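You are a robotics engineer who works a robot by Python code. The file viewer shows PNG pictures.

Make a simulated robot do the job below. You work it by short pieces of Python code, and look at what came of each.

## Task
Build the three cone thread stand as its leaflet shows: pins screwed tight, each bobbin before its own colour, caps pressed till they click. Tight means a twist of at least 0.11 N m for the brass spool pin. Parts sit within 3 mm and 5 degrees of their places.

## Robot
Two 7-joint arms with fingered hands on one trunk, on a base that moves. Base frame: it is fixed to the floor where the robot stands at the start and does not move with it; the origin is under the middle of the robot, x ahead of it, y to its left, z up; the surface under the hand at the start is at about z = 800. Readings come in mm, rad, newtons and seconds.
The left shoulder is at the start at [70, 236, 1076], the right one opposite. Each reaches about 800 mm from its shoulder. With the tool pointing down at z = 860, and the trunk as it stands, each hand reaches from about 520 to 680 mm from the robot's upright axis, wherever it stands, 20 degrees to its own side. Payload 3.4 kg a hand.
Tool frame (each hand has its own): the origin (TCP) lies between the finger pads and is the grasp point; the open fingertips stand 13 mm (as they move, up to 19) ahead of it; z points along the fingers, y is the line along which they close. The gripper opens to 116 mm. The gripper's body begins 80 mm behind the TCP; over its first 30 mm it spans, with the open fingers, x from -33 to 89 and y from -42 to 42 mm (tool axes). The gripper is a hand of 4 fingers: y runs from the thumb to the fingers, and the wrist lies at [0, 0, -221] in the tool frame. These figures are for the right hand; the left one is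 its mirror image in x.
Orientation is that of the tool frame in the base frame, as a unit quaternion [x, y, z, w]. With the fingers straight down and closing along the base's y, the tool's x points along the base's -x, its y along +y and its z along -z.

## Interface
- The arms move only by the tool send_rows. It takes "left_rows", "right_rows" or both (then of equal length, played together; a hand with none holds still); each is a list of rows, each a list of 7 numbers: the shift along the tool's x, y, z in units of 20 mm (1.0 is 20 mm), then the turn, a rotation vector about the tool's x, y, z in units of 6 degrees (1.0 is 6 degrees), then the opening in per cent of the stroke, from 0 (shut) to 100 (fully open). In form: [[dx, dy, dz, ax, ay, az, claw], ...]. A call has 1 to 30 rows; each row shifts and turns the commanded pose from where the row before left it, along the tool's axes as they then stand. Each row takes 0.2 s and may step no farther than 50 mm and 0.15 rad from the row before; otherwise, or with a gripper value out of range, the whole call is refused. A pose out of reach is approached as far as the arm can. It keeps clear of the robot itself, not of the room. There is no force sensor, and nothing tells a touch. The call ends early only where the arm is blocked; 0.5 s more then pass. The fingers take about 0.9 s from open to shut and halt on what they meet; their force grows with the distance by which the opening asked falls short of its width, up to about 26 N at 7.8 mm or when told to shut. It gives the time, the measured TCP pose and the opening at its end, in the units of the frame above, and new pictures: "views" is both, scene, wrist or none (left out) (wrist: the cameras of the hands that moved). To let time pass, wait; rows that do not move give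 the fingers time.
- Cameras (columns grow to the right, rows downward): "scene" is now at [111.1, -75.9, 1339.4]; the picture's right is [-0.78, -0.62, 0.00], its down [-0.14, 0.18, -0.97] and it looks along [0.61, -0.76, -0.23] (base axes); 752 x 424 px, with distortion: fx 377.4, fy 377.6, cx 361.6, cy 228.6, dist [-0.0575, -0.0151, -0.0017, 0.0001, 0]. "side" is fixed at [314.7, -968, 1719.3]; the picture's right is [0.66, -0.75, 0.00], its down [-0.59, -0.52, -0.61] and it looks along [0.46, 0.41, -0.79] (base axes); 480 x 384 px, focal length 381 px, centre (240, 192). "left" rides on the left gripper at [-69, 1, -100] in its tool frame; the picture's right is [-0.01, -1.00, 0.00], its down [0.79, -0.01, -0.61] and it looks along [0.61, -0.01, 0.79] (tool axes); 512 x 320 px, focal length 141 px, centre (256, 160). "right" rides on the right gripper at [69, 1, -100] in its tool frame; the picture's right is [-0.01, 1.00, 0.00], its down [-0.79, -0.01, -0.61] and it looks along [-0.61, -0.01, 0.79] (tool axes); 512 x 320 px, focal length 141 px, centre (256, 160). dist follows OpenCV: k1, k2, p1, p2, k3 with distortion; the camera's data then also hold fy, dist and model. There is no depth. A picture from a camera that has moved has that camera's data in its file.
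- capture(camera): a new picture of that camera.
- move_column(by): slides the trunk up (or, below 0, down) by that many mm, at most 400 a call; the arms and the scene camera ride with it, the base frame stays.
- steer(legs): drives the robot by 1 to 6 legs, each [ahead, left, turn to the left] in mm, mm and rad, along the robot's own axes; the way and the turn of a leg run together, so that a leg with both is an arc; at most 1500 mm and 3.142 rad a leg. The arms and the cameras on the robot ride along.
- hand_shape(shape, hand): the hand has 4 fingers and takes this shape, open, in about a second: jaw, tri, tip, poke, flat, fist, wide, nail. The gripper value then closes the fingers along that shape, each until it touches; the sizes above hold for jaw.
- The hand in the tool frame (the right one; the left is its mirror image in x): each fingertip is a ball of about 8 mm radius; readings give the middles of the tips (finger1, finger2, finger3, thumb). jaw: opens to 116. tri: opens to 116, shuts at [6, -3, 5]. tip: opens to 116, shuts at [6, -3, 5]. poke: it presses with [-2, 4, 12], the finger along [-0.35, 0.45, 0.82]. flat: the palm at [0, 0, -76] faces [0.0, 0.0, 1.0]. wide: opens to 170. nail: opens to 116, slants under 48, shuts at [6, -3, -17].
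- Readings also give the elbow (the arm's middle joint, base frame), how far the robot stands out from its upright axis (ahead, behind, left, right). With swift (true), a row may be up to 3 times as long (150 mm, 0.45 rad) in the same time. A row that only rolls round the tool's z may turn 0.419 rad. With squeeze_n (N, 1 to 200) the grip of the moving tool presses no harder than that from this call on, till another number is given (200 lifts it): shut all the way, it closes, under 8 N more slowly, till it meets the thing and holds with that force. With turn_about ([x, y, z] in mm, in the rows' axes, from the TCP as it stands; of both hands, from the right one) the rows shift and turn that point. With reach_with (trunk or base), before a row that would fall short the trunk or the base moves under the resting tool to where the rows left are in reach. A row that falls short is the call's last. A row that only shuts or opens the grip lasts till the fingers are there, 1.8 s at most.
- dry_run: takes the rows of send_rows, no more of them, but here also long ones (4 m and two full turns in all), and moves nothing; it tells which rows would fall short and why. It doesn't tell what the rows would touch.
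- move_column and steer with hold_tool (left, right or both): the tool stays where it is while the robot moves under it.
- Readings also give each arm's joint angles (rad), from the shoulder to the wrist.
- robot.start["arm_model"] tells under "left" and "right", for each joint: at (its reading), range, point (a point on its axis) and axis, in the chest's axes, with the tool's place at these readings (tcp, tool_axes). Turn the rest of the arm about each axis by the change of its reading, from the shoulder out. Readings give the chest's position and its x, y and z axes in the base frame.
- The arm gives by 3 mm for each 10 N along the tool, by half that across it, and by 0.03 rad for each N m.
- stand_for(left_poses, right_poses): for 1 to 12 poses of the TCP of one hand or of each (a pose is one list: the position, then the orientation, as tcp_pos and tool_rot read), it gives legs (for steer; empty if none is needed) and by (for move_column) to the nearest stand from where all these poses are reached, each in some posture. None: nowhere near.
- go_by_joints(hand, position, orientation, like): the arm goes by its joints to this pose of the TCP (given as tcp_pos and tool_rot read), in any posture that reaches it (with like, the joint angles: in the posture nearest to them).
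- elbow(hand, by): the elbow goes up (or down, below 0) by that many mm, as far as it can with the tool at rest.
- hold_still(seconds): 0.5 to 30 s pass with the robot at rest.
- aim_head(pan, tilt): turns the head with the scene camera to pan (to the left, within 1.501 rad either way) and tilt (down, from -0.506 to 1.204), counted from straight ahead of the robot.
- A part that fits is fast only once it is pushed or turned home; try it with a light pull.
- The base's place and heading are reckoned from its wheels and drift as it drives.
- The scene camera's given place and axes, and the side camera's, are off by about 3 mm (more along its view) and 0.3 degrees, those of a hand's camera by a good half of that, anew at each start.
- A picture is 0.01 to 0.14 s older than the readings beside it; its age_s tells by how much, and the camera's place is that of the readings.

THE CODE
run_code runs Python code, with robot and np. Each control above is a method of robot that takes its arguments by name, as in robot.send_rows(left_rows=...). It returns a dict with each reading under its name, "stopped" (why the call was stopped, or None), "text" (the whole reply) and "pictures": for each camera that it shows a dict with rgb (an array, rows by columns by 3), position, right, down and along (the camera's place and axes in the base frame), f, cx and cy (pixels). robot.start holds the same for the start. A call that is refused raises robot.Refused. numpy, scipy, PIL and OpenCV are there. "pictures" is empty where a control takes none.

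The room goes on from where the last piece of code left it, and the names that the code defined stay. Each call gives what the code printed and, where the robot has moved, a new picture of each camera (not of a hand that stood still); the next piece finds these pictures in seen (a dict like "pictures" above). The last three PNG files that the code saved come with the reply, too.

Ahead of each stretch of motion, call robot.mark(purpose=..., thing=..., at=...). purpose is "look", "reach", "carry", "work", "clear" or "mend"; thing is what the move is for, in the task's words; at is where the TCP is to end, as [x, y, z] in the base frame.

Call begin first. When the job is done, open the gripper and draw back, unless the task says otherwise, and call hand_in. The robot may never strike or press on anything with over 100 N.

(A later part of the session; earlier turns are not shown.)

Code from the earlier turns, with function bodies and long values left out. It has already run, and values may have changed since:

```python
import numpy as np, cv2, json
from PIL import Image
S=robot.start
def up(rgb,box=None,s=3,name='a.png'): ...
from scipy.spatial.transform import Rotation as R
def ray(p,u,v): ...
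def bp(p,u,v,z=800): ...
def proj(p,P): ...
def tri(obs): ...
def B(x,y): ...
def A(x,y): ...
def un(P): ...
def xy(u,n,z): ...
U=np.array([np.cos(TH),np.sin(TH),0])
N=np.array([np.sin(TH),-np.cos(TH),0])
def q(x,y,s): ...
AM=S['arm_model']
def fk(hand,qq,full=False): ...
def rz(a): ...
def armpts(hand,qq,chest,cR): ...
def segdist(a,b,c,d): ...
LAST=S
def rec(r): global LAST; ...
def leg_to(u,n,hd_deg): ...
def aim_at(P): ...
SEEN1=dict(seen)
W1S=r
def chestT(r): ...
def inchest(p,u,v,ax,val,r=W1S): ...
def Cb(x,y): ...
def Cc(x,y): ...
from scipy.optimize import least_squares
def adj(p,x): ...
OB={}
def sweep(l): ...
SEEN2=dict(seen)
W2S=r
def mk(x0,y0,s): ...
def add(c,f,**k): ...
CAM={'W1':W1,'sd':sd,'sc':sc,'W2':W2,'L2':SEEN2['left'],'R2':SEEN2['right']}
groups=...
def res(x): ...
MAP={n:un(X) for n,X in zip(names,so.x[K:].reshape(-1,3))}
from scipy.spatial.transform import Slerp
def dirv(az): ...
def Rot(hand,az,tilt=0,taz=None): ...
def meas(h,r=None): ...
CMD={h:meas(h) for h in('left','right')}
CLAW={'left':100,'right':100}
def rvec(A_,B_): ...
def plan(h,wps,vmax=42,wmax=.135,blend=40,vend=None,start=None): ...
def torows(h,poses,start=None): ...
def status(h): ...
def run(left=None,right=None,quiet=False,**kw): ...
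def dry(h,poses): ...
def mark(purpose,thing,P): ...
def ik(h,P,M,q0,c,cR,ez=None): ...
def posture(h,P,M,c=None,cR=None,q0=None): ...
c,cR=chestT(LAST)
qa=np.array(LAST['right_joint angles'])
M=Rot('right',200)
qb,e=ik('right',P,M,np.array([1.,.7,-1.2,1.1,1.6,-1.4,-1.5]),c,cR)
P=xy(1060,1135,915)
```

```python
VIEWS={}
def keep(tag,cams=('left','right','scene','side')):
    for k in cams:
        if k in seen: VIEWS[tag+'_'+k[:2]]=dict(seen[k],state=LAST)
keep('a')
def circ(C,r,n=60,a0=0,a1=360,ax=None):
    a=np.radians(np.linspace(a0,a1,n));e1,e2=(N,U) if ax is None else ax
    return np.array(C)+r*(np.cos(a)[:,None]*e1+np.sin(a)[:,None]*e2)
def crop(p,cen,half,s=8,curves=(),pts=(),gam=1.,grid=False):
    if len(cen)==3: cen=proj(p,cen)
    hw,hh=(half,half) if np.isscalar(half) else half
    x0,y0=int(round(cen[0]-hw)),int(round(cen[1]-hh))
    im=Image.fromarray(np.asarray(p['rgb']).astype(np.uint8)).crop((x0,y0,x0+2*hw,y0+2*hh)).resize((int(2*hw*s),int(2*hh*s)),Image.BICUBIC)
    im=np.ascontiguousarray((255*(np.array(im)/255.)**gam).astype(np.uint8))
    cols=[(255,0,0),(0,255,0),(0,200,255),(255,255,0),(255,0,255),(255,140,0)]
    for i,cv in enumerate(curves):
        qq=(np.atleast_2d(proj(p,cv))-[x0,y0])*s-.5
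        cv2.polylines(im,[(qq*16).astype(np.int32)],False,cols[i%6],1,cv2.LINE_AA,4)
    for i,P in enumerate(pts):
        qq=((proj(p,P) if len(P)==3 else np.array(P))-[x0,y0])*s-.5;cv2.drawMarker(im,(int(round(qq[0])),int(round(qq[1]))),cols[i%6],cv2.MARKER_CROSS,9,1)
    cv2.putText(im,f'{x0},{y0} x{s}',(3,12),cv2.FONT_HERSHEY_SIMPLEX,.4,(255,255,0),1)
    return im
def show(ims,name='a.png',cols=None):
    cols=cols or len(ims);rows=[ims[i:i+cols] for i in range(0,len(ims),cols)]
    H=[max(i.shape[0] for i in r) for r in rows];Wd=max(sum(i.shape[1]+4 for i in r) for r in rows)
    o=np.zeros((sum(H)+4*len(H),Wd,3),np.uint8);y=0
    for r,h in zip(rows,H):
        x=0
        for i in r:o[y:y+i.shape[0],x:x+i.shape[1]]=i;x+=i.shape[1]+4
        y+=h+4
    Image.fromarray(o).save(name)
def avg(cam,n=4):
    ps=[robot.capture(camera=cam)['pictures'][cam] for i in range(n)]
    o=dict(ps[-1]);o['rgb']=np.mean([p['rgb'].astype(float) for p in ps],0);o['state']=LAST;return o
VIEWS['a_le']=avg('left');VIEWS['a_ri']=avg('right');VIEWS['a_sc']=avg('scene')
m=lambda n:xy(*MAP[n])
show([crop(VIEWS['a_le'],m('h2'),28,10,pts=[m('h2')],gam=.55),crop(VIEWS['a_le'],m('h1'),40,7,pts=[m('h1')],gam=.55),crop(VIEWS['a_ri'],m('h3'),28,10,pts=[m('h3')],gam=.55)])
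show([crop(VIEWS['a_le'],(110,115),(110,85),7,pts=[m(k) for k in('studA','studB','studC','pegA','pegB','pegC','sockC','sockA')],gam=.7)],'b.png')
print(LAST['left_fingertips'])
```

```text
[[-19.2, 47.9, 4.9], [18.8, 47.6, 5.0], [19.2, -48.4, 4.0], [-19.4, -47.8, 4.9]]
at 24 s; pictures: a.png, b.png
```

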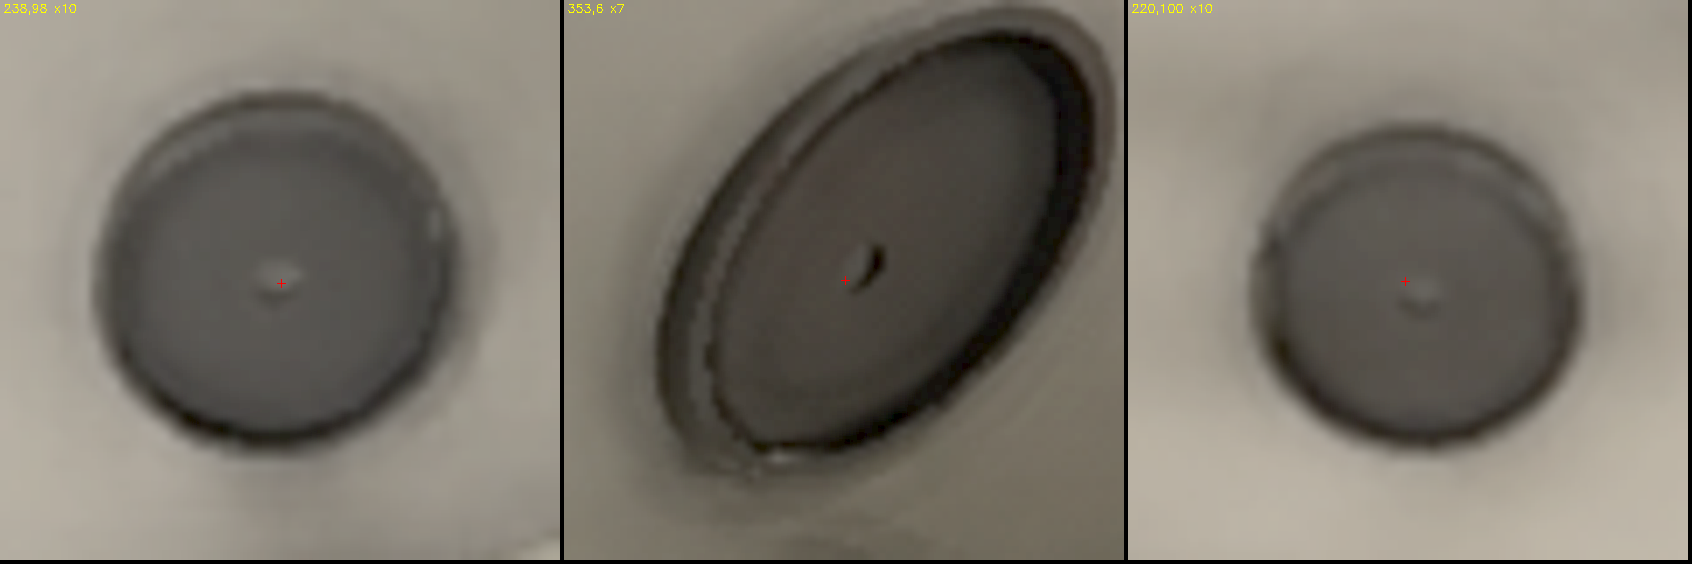

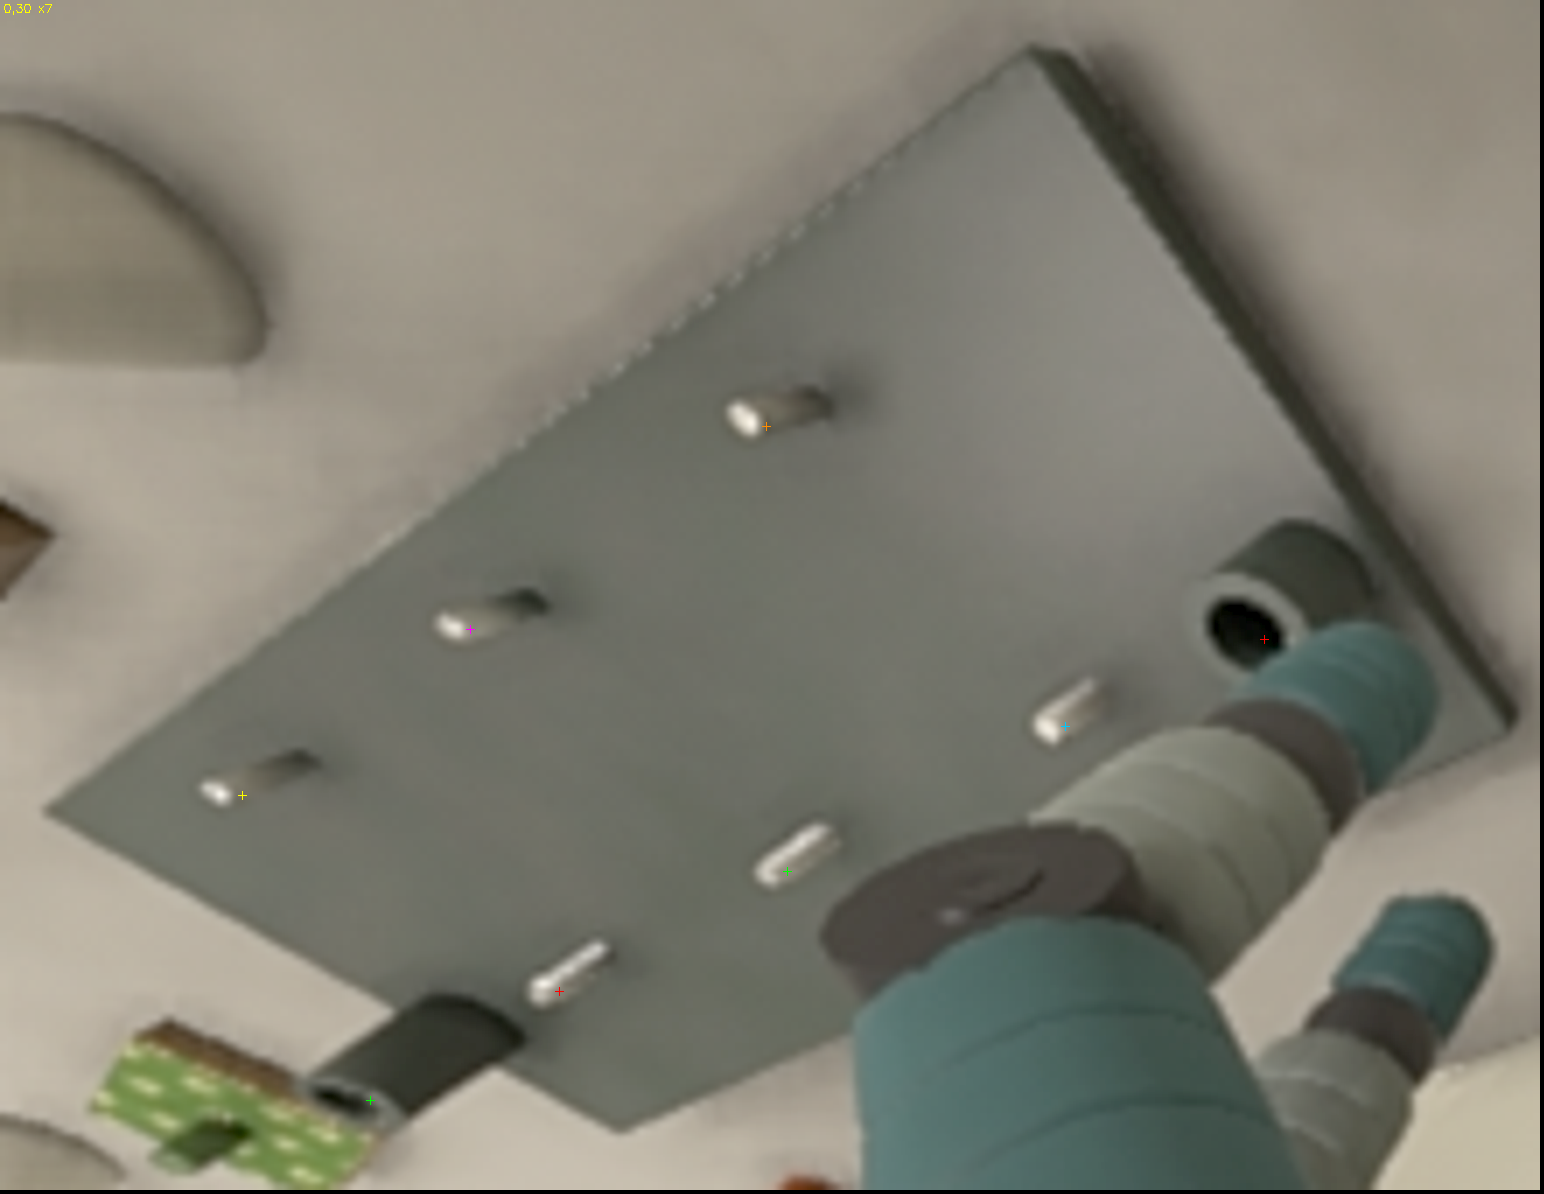

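```python
VW={};OBS={}   # view -> (picture, camera, stand)
def addview(k,p,cam,stand): VW[k]=(p,cam,stand)
for k,cam,st in [('W1','scene','s1'),('sd','side','sw'),('sc','scene','sw'),('W2','scene','s2'),('L2','left','s2'),('R2','right','s2')]: addview(k,CAM[k],cam,st)
for n in OB:
    for k,o in OB[n].items(): OBS[(k,n)]=(np.array(o,float),.5)
STAND='s2'
def pick(k,f,sig=.4,**kw):
    for n,v in kw.items(): OBS[(k,n)]=(np.array(f(*v),float),sig)
addview('a_le',VIEWS['a_le'],'left','s2');addview('a_ri',VIEWS['a_ri'],'right','s2')
pick('a_le',mk(0,30,7),pFC=(1030,46),pBC=(1512,728),pFA=(45,810),pBA=(622,1133),pegC=(742,417),pegB=(451,627),pegA=(216,792),studC=(1046,728),studB=(768,873),studA=(541,993),sockC=(1246,631),sockA=(343,1098))
pick('a_le',mk(238,98,10),h2=(278,275));pick('a_le',mk(353,6,7),h1=(292,266));pick('a_ri',mk(220,100,10),h3=(292,291))
MOUNT={c:np.zeros(6) for c in('scene','side','left','right')};VERR={};SERR={}
PT={n:xy(*MAP[n]) for n in MAP}
GROUPS=[g for g in groups]
SPRI={'s1':[15,15,.02],'sw':[30,30,.03]}
def corr(p,cam,stand=None,verr=None,mount=None,serr=None):
    mo=MOUNT[cam] if mount is None else mount
    Rc=np.stack([p['right'],p['down'],p['along']],1).astype(float);u_,_,vt=np.linalg.svd(Rc);Rc=u_@vt
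    pos=np.array(p['position'],float)+Rc@mo[:3];Rc=Rc@R.from_rotvec(mo[3:]).as_matrix()
    if verr is not None: pos=pos+verr[:3];Rc=R.from_rotvec(verr[3:]).as_matrix()@Rc
    se=SERR.get(stand) if serr is None else serr
    if se is not None:
        c0=np.array([892,-240,0.]);r_=rz(se[2]);pos=r_@(pos-c0)+c0+[se[0],se[1],0];Rc=r_@Rc
    o=dict(p);o['position']=pos;o['right'],o['down'],o['along']=Rc.T;return o
def V(k): p,cam,st=VW[k];return corr(p,cam,st,VERR.get(k))
def bundle(verbose=True,extra=None):
    from scipy.sparse import lil_matrix
    vs=sorted({k for k,n in OBS});ns=sorted({n for k,n in OBS});cams=list(MOUNT);sts=sorted({VW[k][2] for k in vs}-{STAND})
    for n in ns:
        if n not in PT:
            o=[(V(k),*OBS[(k,nn)][0]) for k,nn in OBS if nn==n];PT[n]=tri(o)[0] if len(o)>1 else bp(*o[0],810)
    ix={};i=0
    for key,sz in [(('m',c),6) for c in cams]+[(('v',k),6) for k in vs]+[(('s',s),3) for s in sts]+[(('p',n),3) for n in ns]: ix[key]=slice(i,i+sz);i+=sz
    x0=np.zeros(i);xs=np.ones(i)
    for (t,k),s in ix.items():
        x0[s]={'m':MOUNT,'v':VERR,'s':SERR,'p':PT}[t].get(k,0)
        if t in'mv': xs[s]=[1,1,1,.003,.003,.003]
        if t=='s': xs[s]=[1,1,.002]
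    byv={k:[n for kk,n in OBS if kk==k] for k in vs};gs=[[n for n in g if n in ns] for g in GROUPS];gs=[g for g in gs if len(g)>1]
    def blocks(x):
        for c_ in cams: yield x[ix['m',c_]]/([3,3,4,.005,.005,.005] if c_ in('scene','side') else [1.7,1.7,2.2,.004,.004,.004]),[('m',c_)]
        for s in sts: yield x[ix['s',s]]/SPRI.get(s,[15,15,.02]),[('s',s)]
        for k in vs:
            p,cam,st=VW[k];yield x[ix['v',k]]/([.6,.6,.6,.003,.003,.003] if cam!='side' else [.1,.1,.1,.0002,.0002,.0002]),[('v',k)]
            pc=corr(p,cam,None,x[ix['v',k]],x[ix['m',cam]],x[ix['s',st]] if st!=STAND else np.zeros(3))
            uv=np.atleast_2d(proj(pc,[x[ix['p',n]] for n in byv[k]]))
            for n,w in zip(byv[k],uv): yield (w-OBS[k,n][0])/OBS[k,n][1],[('m',cam),('v',k),('p',n)]+([('s',st)] if st!=STAND else [])
        for g in gs:
            z=np.array([x[ix['p',n]][2] for n in g]);yield (z-z.mean())/.2,[('p',n) for n in g]
        for fn,nn in EXTRA:
            if all(n in ns for n in nn): yield np.atleast_1d(fn(*[x[ix['p',n]] for n in nn])),[('p',n) for n in nn]
    bl=list(blocks(x0));J=lil_matrix((sum(len(b[0]) for b in bl),i),dtype=int);j=0
    for r_,dep in bl:
        for d_ in dep:J[j:j+len(r_),ix[d_]]=1
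        j+=len(r_)
    from scipy.optimize._numdiff import approx_derivative,group_columns
    f=lambda x:np.concatenate([b[0] for b in blocks(x*xs)]);gr=group_columns(J);x=x0/xs
    for it in range(6):
        r_=f(x);Jm=approx_derivative(f,x,f0=r_,sparsity=(J,gr),method='2-point',abs_step=1e-4).toarray();w=1/np.sqrt(1+(r_/2)**2)
        H=Jm.T@(Jm*w[:,None])+1e-4*np.eye(i);dx=-np.linalg.solve(H,Jm.T@(w*r_));x=x+dx
        if np.abs(dx).max()<.01:break
    sdv=np.sqrt(np.diag(np.linalg.inv(H)))*xs;x=x*xs
    for (t,k),s in ix.items(): {'m':MOUNT,'v':VERR,'s':SERR,'p':PT}[t][k]=x[s].copy()
    global PSD;PSD={n:sdv[ix['p',n]] for n in ns}
    if verbose:
        print('rms',np.sqrt(np.mean(r_**2)).round(2),'it',it)
        for c_ in cams: print(' mount',c_,MOUNT[c_][:3],np.degrees(MOUNT[c_][3:]).round(2).tolist(),'sd',sdv[ix['m',c_]][:3])
        print(' big:',[(k,n,(proj(V(k),PT[n])-OBS[k,n][0]).round(1).tolist()) for k,n in OBS if np.abs((proj(V(k),PT[n])-OBS[k,n][0])/OBS[k,n][1]).max()>3.5])
def pp(*ns):
    for n in ns: print(' ',n,un(PT[n]),'sd',PSD.get(n))
EXTRA=[(lambda a,b,c:(a+c-2*b)[:2]/.2,['studA','studB','studC']),(lambda a,b,c:(a+c-2*b)[:2]/.2,['pegA','studB','pegC'][:1]+['pegB','pegC']),(lambda a,b,c:(a+c-2*b)[:2]/.2,['sockA','studB','sockC'])]
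import time;t0=time.time();bundle();print(time.time()-t0)
pp('h1','h2','h3','studA','studB','studC','pegB','sockA','sockC','pFA','pBC','tcorner')
show([crop(V('a_ri'),(400,110),(112,110),6.5,pts=[PT[k] for k in('pin1','pin2','pin3','purple','w2','rk2','bo','bp','sockA','studA','studB','pBA','pFA')],gam=.7)],'b.png')
```

```text
rms 0.48 it 5
 mount scene [-2.8  0.2  5. ] [0.15, -0.23, -0.46] sd [1.5 1.7 1.6]
 mount side [ 0.5 -1.2  0.3] [-0.33, 0.1, 0.16] sd [2.5 2.3 2.5]
 mount left [-0.1  0.1  2.1] [0.01, 0.05, -0.05] sd [1.  1.2 1.3]
 mount right [-0.6  1.2 -1.9] [0.07, -0.06, 0.18] sd [1.3 1.3 1.5]
 big: []
1.0347001552581787
  h1 [1241.4 1133.7  802. ] sd [1.9 1.3 1.8]
  h2 [1067.4 1164.6  802. ] sd [1.3 1.2 1.8]
  h3 [ 229.7 1132.3  802. ] sd [1.4 1.6 1.8]
  studA [ 739.1 1095.6  829.8] sd [0.8 0.9 1.6]
  studB [ 827.  1095.3  829.9] sd [0.7 0.9 1.6]
  studC [ 914.9 1095.   829.9] sd [0.9 0.9 1.6]
  pegB [ 827.3 1032.5  829.4] sd [0.8 0.9 1.6]
  sockA [ 678.8 1095.4  843.3] sd [0.8 1.  1.6]
  sockC [ 975.2 1095.2  843.4] sd [0.9 1.  1.6]
  pFA [ 662.9 1014.2  811.9] sd [1.  1.1 1.7]
  pBC [ 991.6 1141.2  811.8] sd [1.1 1.1 1.7]
  tcorner [1399.3 1227.5  803.6] sd [3.5 2.1 2.1]
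at 24 s; pictures: b.png
```

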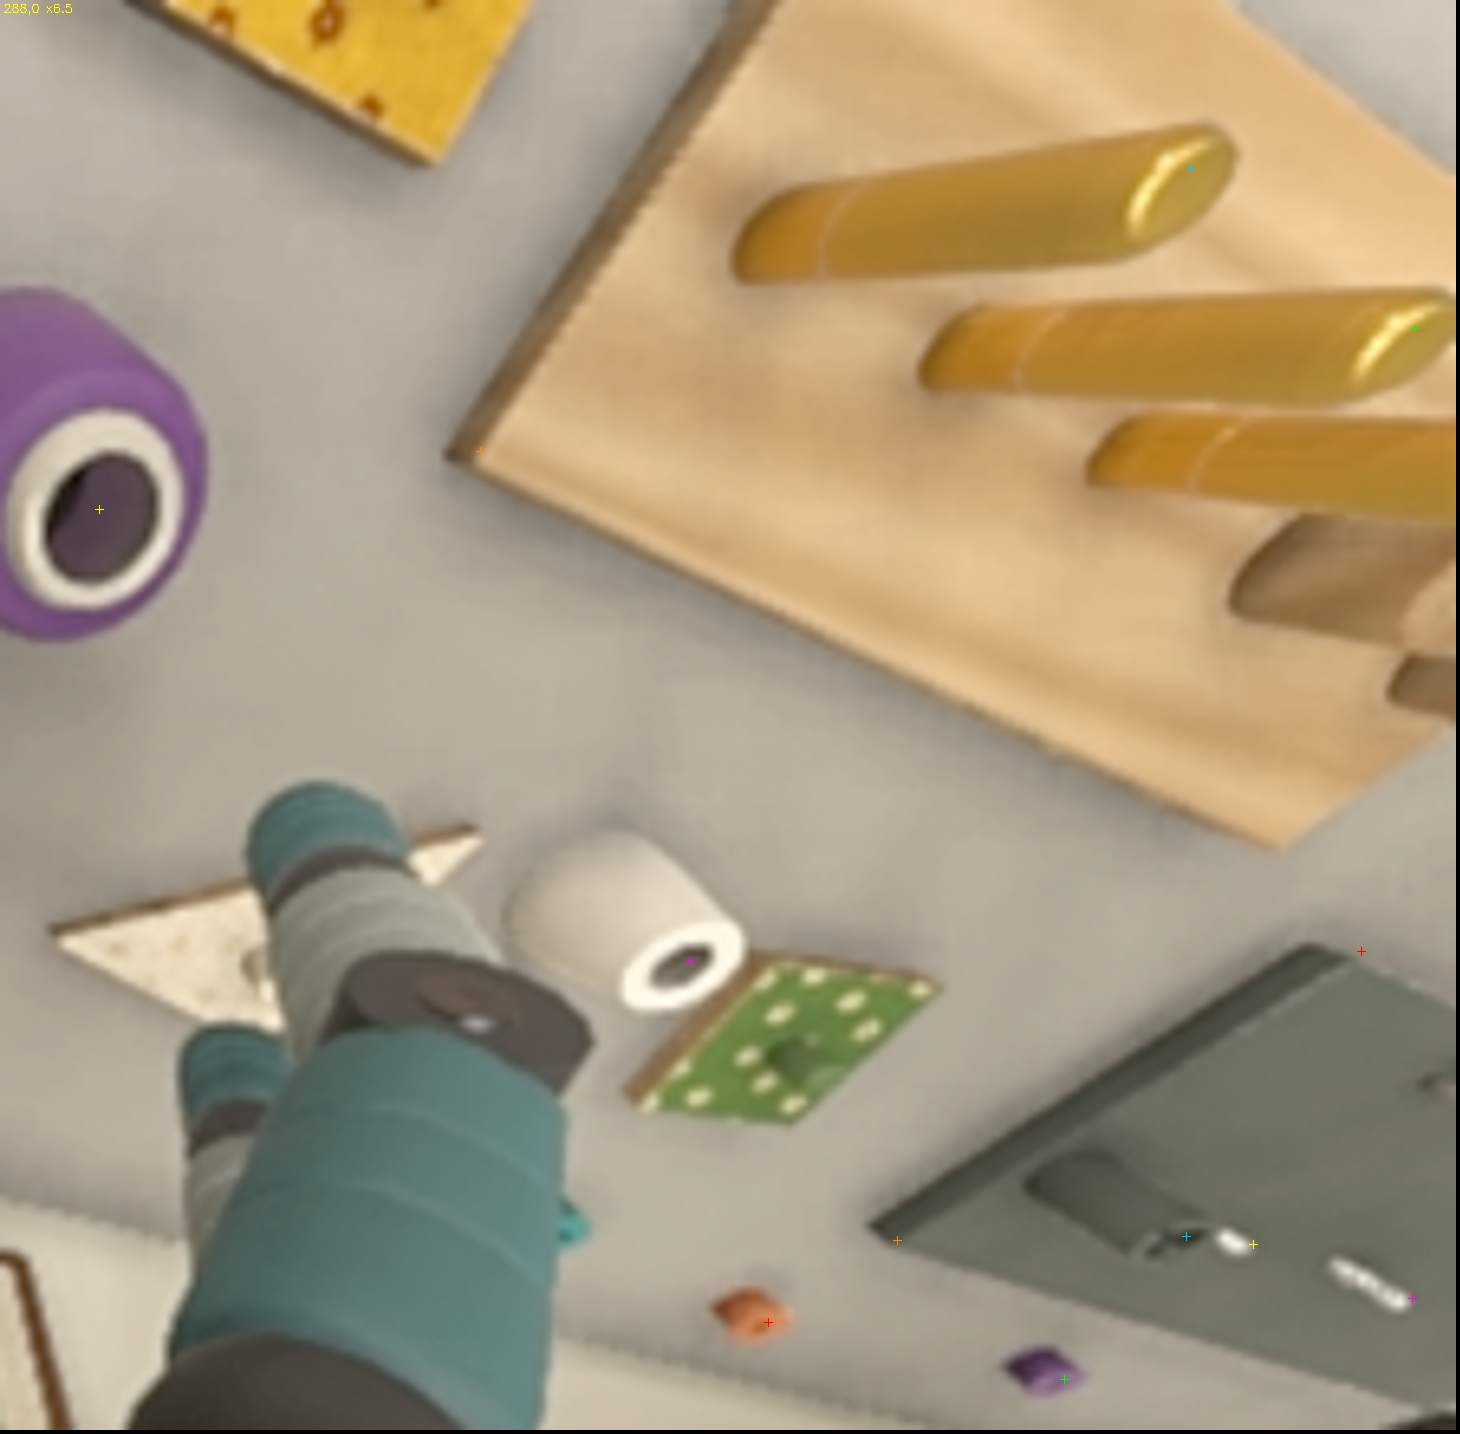

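```python
pick('a_ri',mk(288,0,6.5),pin3=(1183,190),pin2=(1408,341),purple=(101,519),w2=(682,965),rk2=(480,463),rk1=(1281,850),bo=(763,1324),bp=(1052,1379),sockA=(1174,1241),studA=(1238,1243),studB=(1399,1300),pBA=(890,1240),pFA=(1348,957),sig=.5)
bundle();pp('h1','h2','h3','studA','studB','studC','sockA','pFA','pBC','pin3','purple')
from scipy.ndimage import map_coordinates,gaussian_filter
def sample(p,uv):
    im=np.asarray(p['rgb'],float);return np.stack([map_coordinates(im[...,k],[uv[...,1]-.5,uv[...,0]-.5],order=3,mode='nearest') for k in range(3)],-1)
def frame_of(ax):
    ax=np.array(ax,float);ax/=np.linalg.norm(ax);e1=N-ax*(N@ax);e1/=np.linalg.norm(e1);return ax,(e1,np.cross(ax,e1))
def hull(p,C,prof,ax=(0,0,1)):
    a,e=frame_of(ax);P=np.vstack([circ(np.array(C)+a*z,r,72,ax=e) for r,z in prof]);uv=proj(p,P)
    i=cv2.convexHull(uv.astype(np.float32),returnPoints=False)[:,0];return P[np.r_[i,i[0]]]
def resamp(uv,step=1.):
    d=np.r_[0,np.cumsum(np.linalg.norm(np.diff(uv,axis=0),axis=1))];t=np.arange(0,d[-1],step)
    o=np.stack([np.interp(t,d,uv[:,k]) for k in(0,1)],1);g=np.roll(o,-1,0)-np.roll(o,1,0);nn=np.stack([g[:,1],-g[:,0]],1);nn/=np.linalg.norm(nn,axis=1)[:,None]+1e-9
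    if np.mean(np.sum(nn*(o-o.mean(0)),1))<0: nn=-nn
    return o,nn
def edges(p,curve,win=3,pol=None,thr=4,ok=None):
    o,nn=resamp(proj(p,curve));t=np.arange(-win,win+.01,.1);s=sample(p,o[:,None]+nn[:,None]*t[None,:,None]);g=np.gradient(s,.1,axis=1)
    mg=np.linalg.norm(g,axis=2)/1.7 if pol is None else g@(np.ones(3)/3*pol if np.isscalar(pol) else np.array(pol)/np.abs(pol).sum())
    j=mg.argmax(1);good=(mg.max(1)>thr)&(j>0)&(j<len(t)-1);e=o+nn*t[j][:,None]
    good&=(e[:,0]>1)&(e[:,1]>1)&(e[:,0]<p['rgb'].shape[1]-1)&(e[:,1]<p['rgb'].shape[0]-1)
    if ok is not None: good&=ok(e,nn)
    return e[good]
def sdist(e,uv):
    a,b=uv[:-1],uv[1:];d=b-a;L=(d*d).sum(1)+1e-12;t=np.clip(((e[:,None]-a)*d).sum(2)/L,0,1);v=e[:,None]-(a+t[...,None]*d);D=np.linalg.norm(v,axis=2);j=D.argmin(1);i=np.arange(len(e))
    return D[i,j]*np.sign((v[i,j]*(e-uv.mean(0))).sum(1))
def efit(items,x0,prior=None,wins=(3,1.5,1.2),fs=.25):
    """items: (picture, fn(x)->closed 3D curve, opts)"""
    x=np.array(x0,float);x00=x.copy()
    for w in wins:
        E=[edges(p,fn(x),w,**o) for p,fn,o in items]
        def f(x):
            r=[sdist(e,proj(p,fn(x))) for e,(p,fn,o) in zip(E,items) if len(e)]
            return np.concatenate(r+[.5*(x-x00)/(np.array(prior) if prior is not None else 50)])
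        s=least_squares(f,x,loss='cauchy',f_scale=fs,jac=lambda x:np.stack([(f(x+.02*v)-f(x-.02*v))/.04 for v in np.eye(len(x))],1),max_nfev=25);x=s.x
    global EPTS;EPTS=E
    return x,float(np.median(np.abs(s.fun))),[len(e) for e in E]
def cropE(p,cen,half,s,curves,E=None,gam=.7):
    im=crop(p,cen,half,s,curves=curves,gam=gam)
    if E is not None:
        cen=proj(p,cen) if len(cen)==3 else cen;hw,hh=(half,half) if np.isscalar(half) else half;o=np.array([round(cen[0]-hw),round(cen[1]-hh)])
        for e in E:
            w=(e-o)*s;cv2.circle(im,(int(w[0]),int(w[1])),1,(255,255,0),-1)
    return im
pl,pr=V('a_le'),V('a_ri');zt=801
its=[(pl,lambda x:hull(pl,[x[0],x[1],zt],[(x[6],0),(x[6],x[7])]),dict(pol=1)),(pl,lambda x:hull(pl,[x[2],x[3],zt],[(x[6],0),(x[6],x[7])]),dict(pol=1)),(pr,lambda x:hull(pr,[x[4],x[5],zt],[(x[6],0),(x[6],x[7])]),dict(pol=1))]
x,e,n=efit(its,np.r_[PT['h2'][:2],PT['h1'][:2],PT['h3'][:2],27,8]);print([un([*x[i:i+2],zt]) for i in(0,2,4)],x[6:],e,n)
show([cropE(p,PT[k],h,s,[fn(x),circ([*x[i:i+2],zt+x[7]],x[6]),circ([*x[i:i+2],zt+3],3.3)],E,.55) for (p,fn,o),k,h,s,E,i in zip(its,('h2','h1','h3'),(26,42,26),(10,7,10),EPTS,(0,2,4))])
```

```text
rms 0.49 it 5
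 mount scene [-2.9  0.1  5.1] [0.16, -0.23, -0.47] sd [1.5 1.6 1.6]
 mount side [ 0.3 -1.3  0.3] [-0.34, 0.09, 0.15] sd [2.5 2.3 2.5]
 mount left [-0.1  0.1  2. ] [0.01, 0.06, -0.06] sd [1.  1.2 1.3]
 mount right [-0.6  0.6 -2.5] [-0.02, 0.01, 0.13] sd [1.3 1.3 1.4]
 big: []
  h1 [1241.3 1133.7  802.1] sd [1.9 1.3 1.8]
  h2 [1067.5 1164.6  802.1] sd [1.3 1.2 1.8]
  h3 [ 229.9 1132.2  802.1] sd [1.3 1.5 1.7]
  studA [ 739.1 1095.6  829.9] sd [0.8 0.9 1.6]
  studB [ 827.1 1095.3  830. ] sd [0.7 0.8 1.6]
  studC [ 915.  1095.   830.1] sd [0.8 0.9 1.6]
  sockA [ 678.9 1095.5  843.6] sd [0.8 0.9 1.6]
  pFA [ 663.  1014.2  812. ] sd [1.  1.  1.6]
  pBC [ 991.6 1141.2  812. ] sd [1.  1.1 1.6]
  pin3 [366.2 956.7 872.2] sd [1.1 1.2 1.5]
  purple [ 252.7 1033.4  884. ] sd [1.2 1.3 1.6]
[array([1067.1, 1164.2,  801. ]), array([1240.3, 1133.6,  801. ]), array([ 229.7, 1131.7,  801. ])] [28.4 10.1] 0.10702021557877417 [116, 193, 107]
at 24 s; pictures: a.png
```

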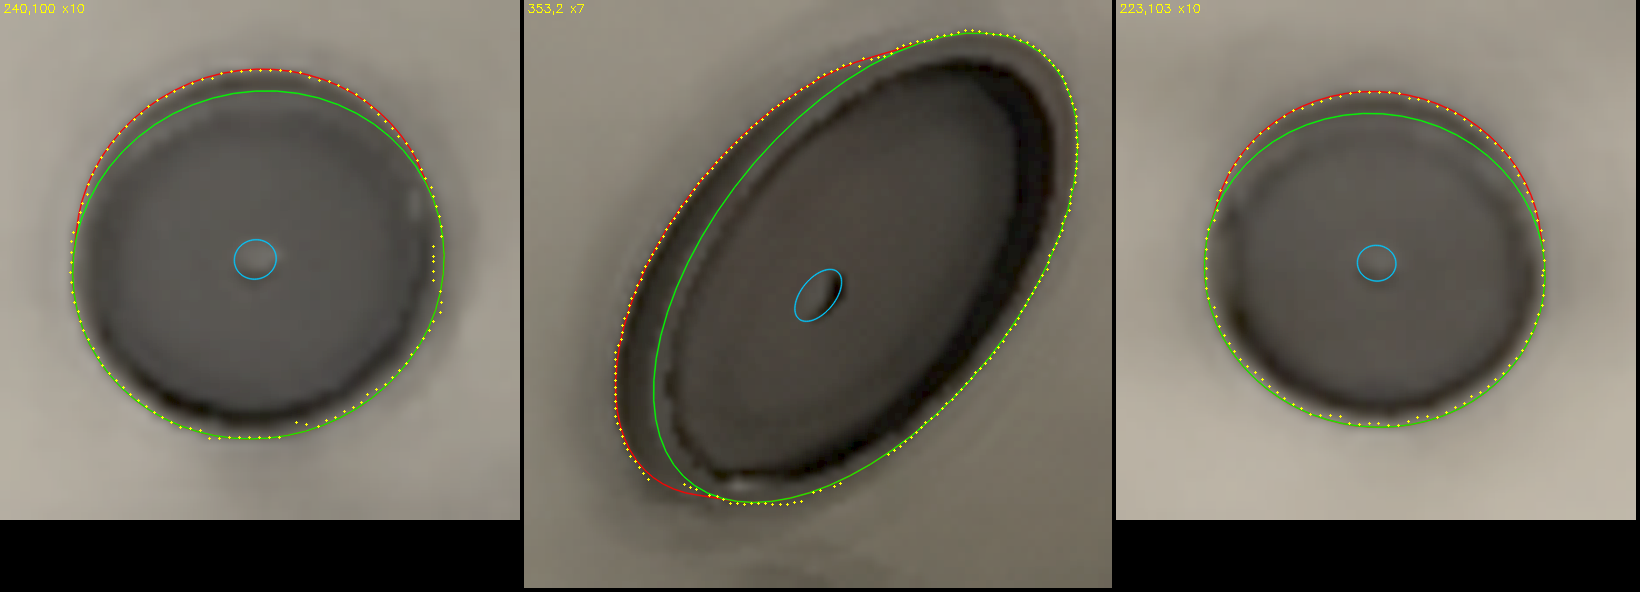

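```python
D={'h2':np.r_[x[0:2],0],'h1':np.r_[x[2:4],0],'h3':np.r_[x[4:6],0]};Z=np.array([0,0,1.])
Pm,Mm=meas('left');CMD['left']=(Pm,R.from_matrix([Mm,CMD['left'][1]]).mean().as_matrix())
mark('reach','discs',D['h2']+832*Z)
pl_=plan('left',[(D['h2']+865*Z,Rot('left',165),64),(D['h2']+832*Z,None,62)],vmax=30)
pr_=plan('right',[(D['h3']+865*Z,None,66),(D['h3']+832*Z,None,62)],vmax=30)
r=run(left=pl_,right=pr_)
def snap(tag,*cams):
    for c_ in cams:
        k=tag+'_'+c_[:2];addview(k,avg(c_),c_,STAND if c_!='side' else 'sw')
snap('b','left','right')
pl,pr=V('b_le'),V('b_ri')
its=[(pl,lambda x:hull(pl,[x[0],x[1],x[2]],[(28.4,0),(28.4,10)]),dict(pol=1)),(pr,lambda x:hull(pr,[x[3],x[4],x[5]],[(28.4,0),(28.4,10)]),dict(pol=1))]
x,e,n=efit(its,np.r_[D['h2'][:2],801,D['h3'][:2],801]);print(un(x[:3]),un(x[3:]),e,n)
show([cropE(p,C,45,8,[fn(x),circ(C+10*Z,28.4),circ(C+3*Z,3.3)],E,.55) for (p,fn,o),C,E in zip(its,(x[:3],x[3:]),EPTS)])
print(LAST['left_fingertips'],LAST['right_fingertips'])
```

```text
left tcp [1066.5 1167.7  832.8] err [-0.7  3.5  0.8] rot err deg [0.24, 0.1, 0.07] w 73.3 elbow [1087.1  881.4 1171.7] q [1.38, 0.58, -1.88, 0.8, -1.39, 1.16, 1.47] chest z 1227.6
right tcp [ 231.3 1132.7  831.9] err [ 1.6  1.  -0.1] rot err deg [-0.15, -0.06, 0.19] w 71.2 elbow [ 285.1  839.5 1136.1] q [1.01, 0.91, -1.15, 0.83, 1.35, -1.32, -2.0] chest z 1227.6
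[1065.3 1163.4  801.5] [ 230.2 1131.4  799.5] 0.09878792197506372 [186, 176]
[[-19.2, 44.1, 4.4], [18.3, 44.4, 5.5], [18.7, -44.0, 4.8], [-19.0, -44.9, 4.9]] [[18.9, 43.3, 4.6], [-18.3, 43.8, 5.3], [-19.3, -44.1, 5.0], [18.5, -44.2, 6.3]]
at 25 s; pictures: scene, right, left, side, a.png
```

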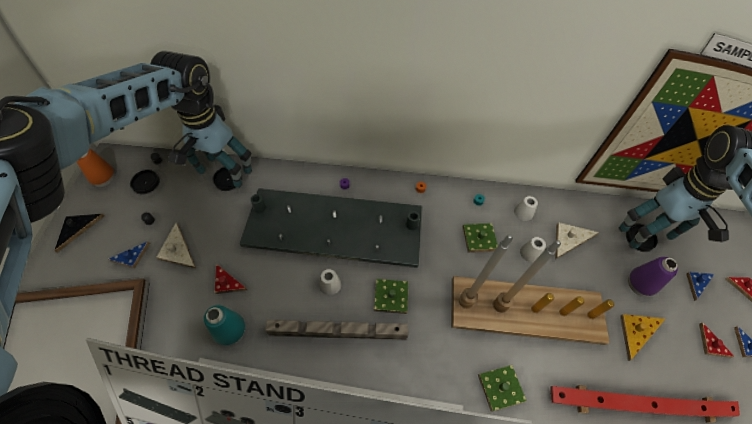

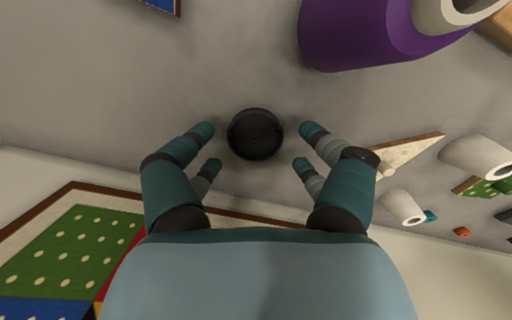

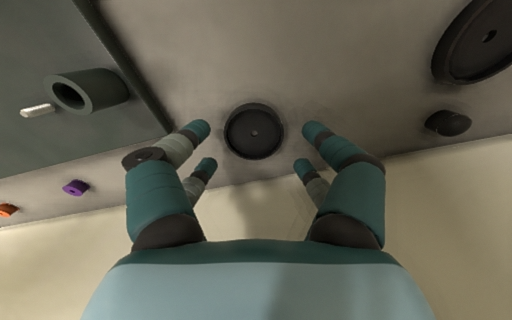

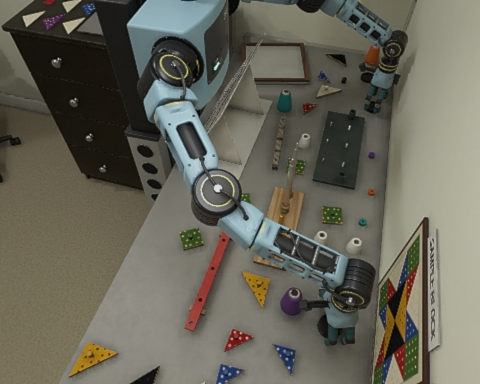

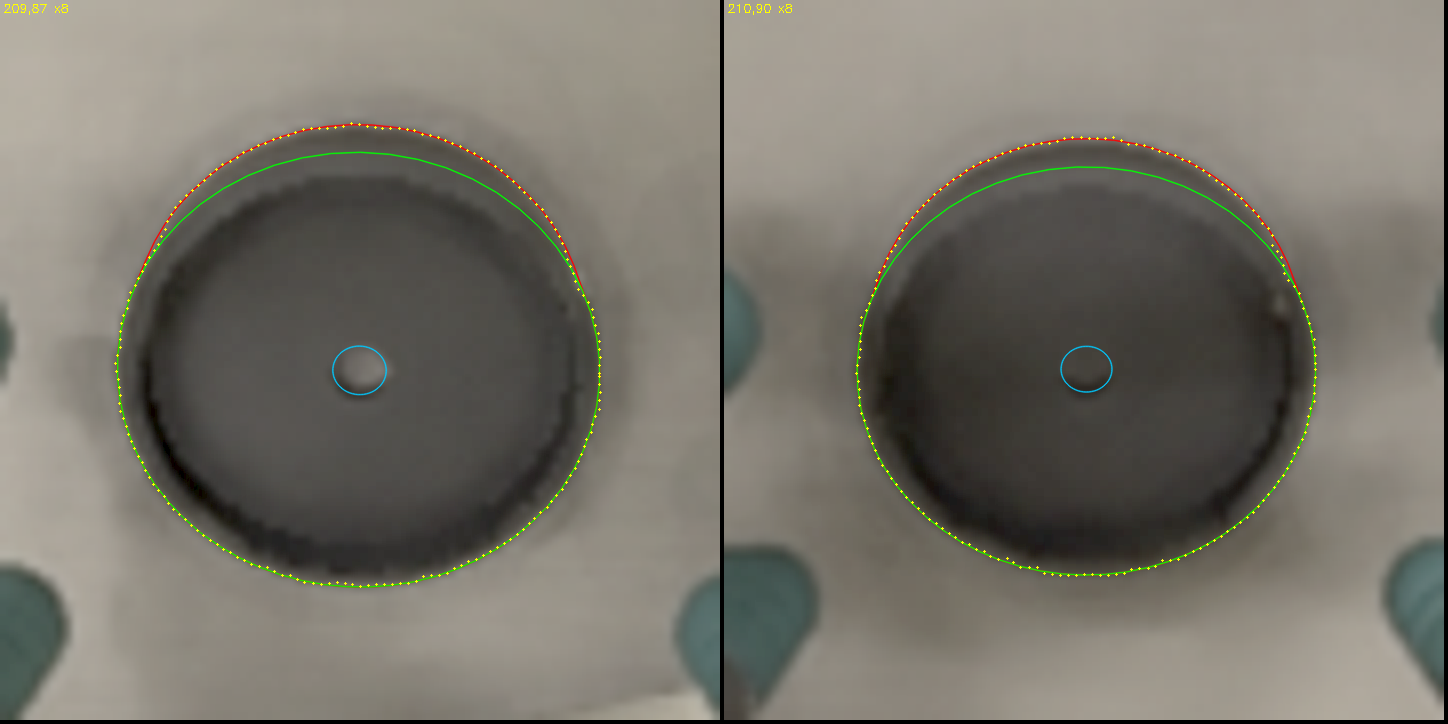

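```python
np.set_printoptions(precision=2)
for h,lst in [('left',[(S,S['pictures']['left']),(W1S,SEEN1['left']),(W2S,SEEN2['left']),(VIEWS['a_le']['state'],VIEWS['a_le']),(LAST,VW['b_le'][0])]),('right',[(S,S['pictures']['right']),(W1S,SEEN1['right']),(W2S,SEEN2['right']),(VIEWS['a_ri']['state'],VIEWS['a_ri']),(LAST,VW['b_ri'][0])])]:
    for st,p in lst:
        P,M=meas(h,st);Rc=np.stack([p['right'],p['down'],p['along']],1)
        c,cR=chestT(st);pf,Tf=fk(h,st[h+'_joint angles'])
        print(h,M.T@(p['position']-P),np.degrees(R.from_matrix(M.T@Rc).as_rotvec()),'fk',un(c+cR@pf-P))
print(LAST['text']);print(LAST['left_tool_rot'],seen['left']['position'],VW['b_le'][0]['position'])
print(robot.capture(camera='left')['text'])
```

```text
left [ -68.9    0.2 -100.3] [-29.13  29.39 -86.99] fk [-1.31 -2.74  0.79]
left [ -68.     -0.55 -100.26] [-29.16  29.23 -86.9 ] fk [-0.09 -3.14  1.08]
left [-68.44   2.23 -99.99] [-29.26  29.26 -86.97] fk [ 5.03 -2.6   0.39]
left [-66.73  -1.36 -99.82] [-29.19  29.36 -87.02] fk [ 1.81 -0.77  1.25]
left [-69.07   0.5  -99.93] [-29.36  29.34 -87.11] fk [ 2.08 -1.72  1.67]
right [  69.2     0.94 -101.16] [-29.01 -29.58  87.03] fk [-1.8  -4.01  1.62]
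right [  67.59    0.18 -100.54] [-29.03 -29.48  87.04] fk [ 0.94 -1.55  1.27]
right [ 70.75   0.48 -99.81] [-29.16 -29.36  86.89] fk [ 2.76 -2.98  1.65]
right [  68.07    1.92 -100.57] [-29.07 -29.3   87.03] fk [ 1.77 -2.77  2.64]
right [ 69.48   0.92 -99.57] [-29.12 -29.25  86.93] fk [-0.11 -1.93  3.83]
t: 25.4
left_tcp_pos: [1457.9, -612.7, 832.8]
left_tool_rot: [0.765, -0.645, 0.002, -0.001]
left_grip_width: 73.3
left_shape: jaw
left_fingertips: [[-19.2, 44.1, 4.4], [18.3, 44.4, 5.5], [18.7, -44.0, 4.8], [-19.0, -44.9, 4.9]]
left_joint angles: [1.381, 0.581, -1.885, 0.796, -1.388, 1.155, 1.473]
left_elbow: [1356.5, -344.1, 1171.7]
right_tcp_pos: [685.1, -931.2, 831.9]
right_tool_rot: [0.386, 0.923, 0.001, 0.001]
right_grip_width: 71.2
right_shape: jaw
right_fingertips: [[18.9, 43.3, 4.6], [-18.3, 43.8, 5.3], [-19.3, -44.1, 5.0], [18.5, -44.2, 6.3]]
right_joint angles: [1.012, 0.913, -1.152, 0.831, 1.351, -1.319, -2.005]
right_elbow: [610.9, -642.5, 1136.1]
left joints allow a turn about the tool's z of: [4.363, -1.571]
right joints allow a turn about the tool's z of: [5.061, -0.873]
trunk travel left (down, up): [-733.0, 207.0]
robot x, y, heading: [892.2, -239.5, -1.103]
stands out: [639.0, 263.0, 429.0, 574.0]
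chest position: [892.9, -239.9, 1227.6]
chest axes: [[0.4535, -0.8913, -0.0033], [0.8913, 0.4535, 0.0005], [0.001, -0.0032, 1.0]]
head pan, tilt: [0.086, 1.028]
[0.765, -0.645, 0.002, -0.001] [1445.3 -544.6  932.6] [1445.3 -544.6  932.6]
taken
at 25 s; pictures: none, as the robot has not moved
```

```python
np.set_printoptions(precision=1)
OFF={'left':np.array([-68.7,.6,-100.1]),'right':np.array([69.,1.,-100.2])}
RM={'left':R.from_rotvec(np.radians([-29.22,29.32,-87.0])).as_matrix(),'right':R.from_rotvec(np.radians([-29.08,-29.39,86.98])).as_matrix()}
OLOG={'left':[],'right':[]}
def tcp(h,p=None):
    p=p or robot.capture(camera=h)['pictures'][h]
    Rc=R.from_matrix(np.stack([p['right'],p['down'],p['along']],1)).as_matrix();M=Rc@RM[h].T
    return np.array(p['position'])-M@OFF[h],M
def status(h):
    P,M=tcp(h);P2,M2=meas(h);OLOG[h].append(M.T@(P-P2))
    print(h,'tcp',un(P),'err',un(P-CMD[h][0]),'rot err',np.degrees(rvec(CMD[h][1],M)).round(2).tolist(),'w',LAST[h+'_grip_width'],'elbow',un(LAST[h+'_elbow']),'q',np.round(LAST[h+'_joint angles'],2).tolist(),'chest',LAST['chest position'][2])
def bias(h): return CMD[h][0]-tcp(h)[0]
status('left');status('right')
gl=np.r_[x[0:2],814.5]+bias('left');gr=np.r_[x[3:5],813.8]+bias('right')
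mark('reach','discs',gl)
pl_=plan('left',[(gl+8*Z,None,58),(gl,None,54)],vmax=12);pr_=plan('right',[(gr+8*Z,None,58),(gr,None,54)],vmax=12)
r=run(left=pl_,right=pr_)
print(LAST['left_fingertips'],LAST['right_fingertips'])
def grip(claw,*hs,n=1,**kw): return run(**{h:[(CMD[h][0],CMD[h][1],claw)]*n for h in hs},**kw)
r=grip(0,'left','right',squeeze_n=10)
print(LAST['left_fingertips'],LAST['right_fingertips'])
snap('c','left','right')
pl,pr=V('c_le'),V('c_ri')
its=[(pl,lambda x:hull(pl,[x[0],x[1],x[2]],[(28.4,0),(28.4,10)]),dict(pol=1)),(pr,lambda x:hull(pr,[x[3],x[4],x[5]],[(28.4,0),(28.4,10)]),dict(pol=1))]
x,e,n=efit(its,x);print(un(x[:3]),un(x[3:]),e,n)
for h,C in(('left',x[:3]),('right',x[3:])):
    P,M=tcp(h);print(h,M.T@(C-P))
show([cropE(p,C,55,7,[fn(x),circ(C+10*Z,28.4),circ(C+3*Z,3.3)],E,.55) for (p,fn,o),C,E in zip(its,(x[:3],x[3:]),EPTS)])
```

```text
left tcp [1066.5 1167.5  832.7] err [-0.6  3.3  0.7] rot err [0.13, 0.19, -0.02] w 73.3 elbow [1087.1  881.4 1171.7] q [1.38, 0.58, -1.88, 0.8, -1.39, 1.16, 1.47] chest 1227.6
right tcp [ 231.3 1132.1  831.2] err [ 1.6  0.4 -0.8] rot err [-0.24, 0.0, 0.1] w 71.2 elbow [ 285.1  839.5 1136.1] q [1.01, 0.91, -1.15, 0.83, 1.35, -1.32, -2.0] chest 1227.6
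left tcp [1066.6 1162.8  815.1] err [0.7 2.7 1.4] rot err [0.24, 0.2, -0.06] w 62.5 elbow [1085.2  880.5 1162. ] q [1.34, 0.57, -1.88, 0.78, -1.39, 1.12, 1.47] chest 1227.6
right tcp [ 229.1 1132.3  816.6] err [0.6 1.4 1.9] rot err [-0.32, 0.04, 0.22] w 62.0 elbow [ 293.3  842.5 1127.5] q [0.99, 0.88, -1.15, 0.76, 1.35, -1.29, -2.04] chest 1227.6
[[-18.8, 39.5, 5.1], [18.5, 38.7, 5.0], [19.2, -38.4, 5.2], [-19.0, -39.2, 4.5]] [[18.2, 39.3, 5.6], [-18.9, 38.4, 5.4], [-18.7, -38.6, 4.9], [18.9, -39.4, 5.0]]
left tcp [1066.6 1163.   815.1] err [0.7 2.9 1.3] rot err [0.26, 0.22, -0.06] w 41.0 elbow [1081.5  881.7 1164.1] q [1.34, 0.57, -1.88, 0.78, -1.39, 1.12, 1.47] chest 1227.6
right tcp [ 229.2 1132.6  816.6] err [0.7 1.7 2. ] rot err [-0.3, 0.03, 0.21] w 41.3 elbow [ 293.3  842.5 1127.5] q [0.99, 0.87, -1.15, 0.76, 1.35, -1.28, -2.04] chest 1227.6
[[-18.3, 29.8, 4.1], [18.5, 29.8, 3.8], [19.0, -28.5, 4.5], [-18.7, -26.6, 4.8]] [[19.1, 27.6, 3.5], [-19.0, 29.0, 4.9], [-19.1, -28.2, 4.0], [18.7, -27.5, 3.8]]
[1065.6 1163.2  802.4] [ 230.2 1132.1  801.8] 0.10051351086113462 [157, 156]
left [ 0.4  1.  12.7]
right [ 0.1  1.  14.7]
at 28 s; pictures: scene, right, left, side, a.png
```

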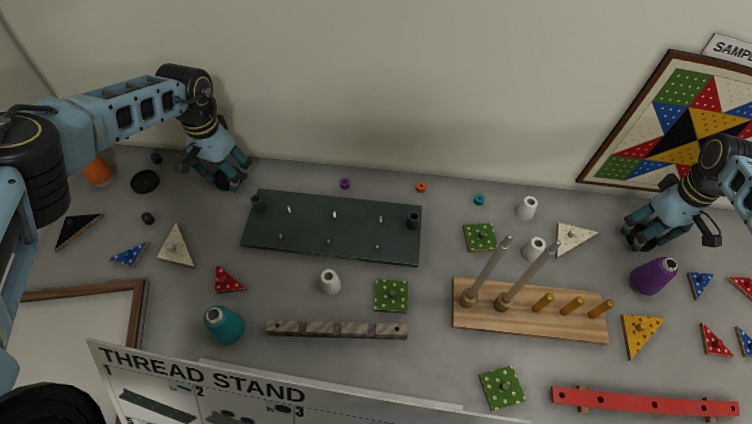

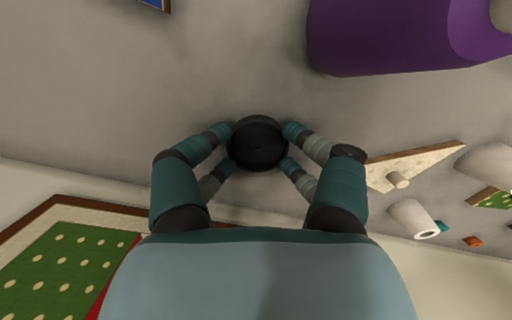

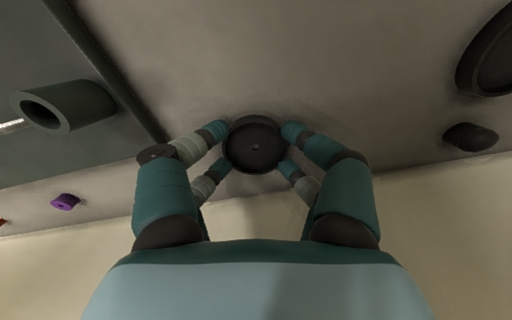

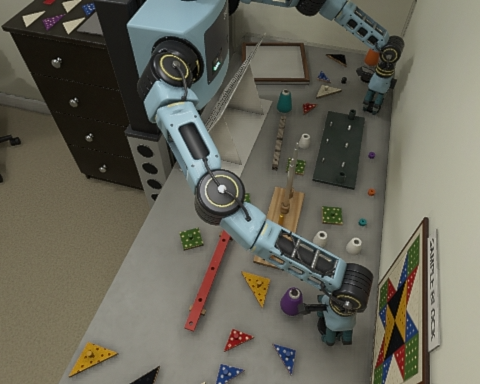

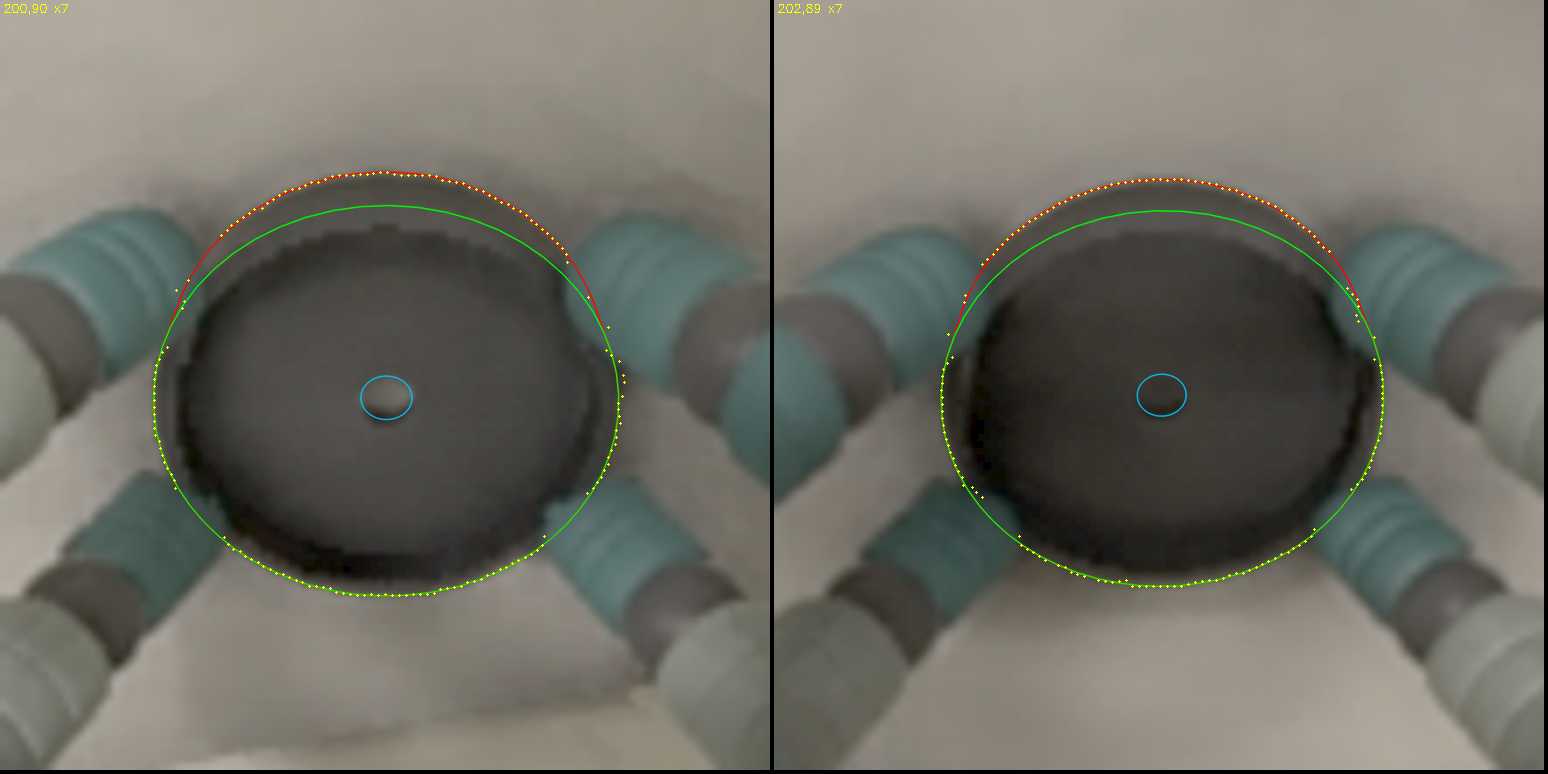

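```python
def inhand(h,p,prof,c0,tilt=False,opts=dict(pol=1),prior=None,wins=(3,1.5,1.2),ax0=(0,0,-1)):
    """base centre (tool frame) and axis of a held turned part"""
    P,M=tcp(h,VW[p][0]);pv=corr(VW[p][0],h);ax0=np.array(ax0,float);e1=np.cross([0,1.,0],ax0);e2=np.cross(ax0,e1)
    axf=lambda x:(ax0+(x[3]*e1+x[4]*e2)/57.3 if tilt else ax0)
    fn=lambda x:hull(pv,P+M@x[:3],prof,M@axf(x))
    x,e,n=efit([(pv,fn,opts)],np.r_[c0,0,0] if tilt else c0,prior,wins)
    return x,axf(x)/np.linalg.norm(axf(x)),e,n,(pv,P+M@x[:3],fn(x),EPTS[0])
mark('carry','discs',CMD['left'][0]+25*Z)
r=run(left=plan('left',[(CMD['left'][0]+25*Z,None)],vmax=10),right=plan('right',[(CMD['right'][0]+25*Z,None)],vmax=10))
snap('d','left','right');DISC=[(28.4,0),(28.4,10)];ims=[]
for h in('left','right'):
    x,a,e,n,(pv,C,cv,E)=inhand(h,'d_'+h[:2],DISC,[0,1,14]);print(h,x,e,n,LAST[h+'_fingertips']);ims.append(cropE(pv,C,55,7,[cv],E,.55))
show(ims)
```

```text
left tcp [1067.3 1161.3  839.3] err [1.5 1.2 0.5] rot err [0.25, 0.16, 0.03] w 41.0 elbow [1097.1  876.4 1177.7] q [1.4, 0.63, -1.89, 0.88, -1.41, 1.16, 1.51] chest 1227.6
right tcp [ 229.4 1131.2  840.6] err [0.8 0.2 1. ] rot err [-0.21, -0.09, 0.29] w 41.1 elbow [ 280.2  834.3 1141.2] q [1.01, 0.94, -1.14, 0.87, 1.35, -1.34, -2.0] chest 1227.6
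left [ 0.4  0.9 12.6] 0.10182863129643879 [167] [[-18.3, 29.8, 4.1], [18.5, 29.8, 3.8], [19.0, -28.5, 4.5], [-18.7, -26.6, 4.8]]
right [ 0.2  1.  15.4] 0.10186142622796086 [148] [[19.1, 27.6, 3.5], [-19.0, 29.0, 4.9], [-19.1, -28.2, 4.0], [18.7, -27.5, 3.8]]
at 29 s; pictures: scene, right, left, side, a.png
```

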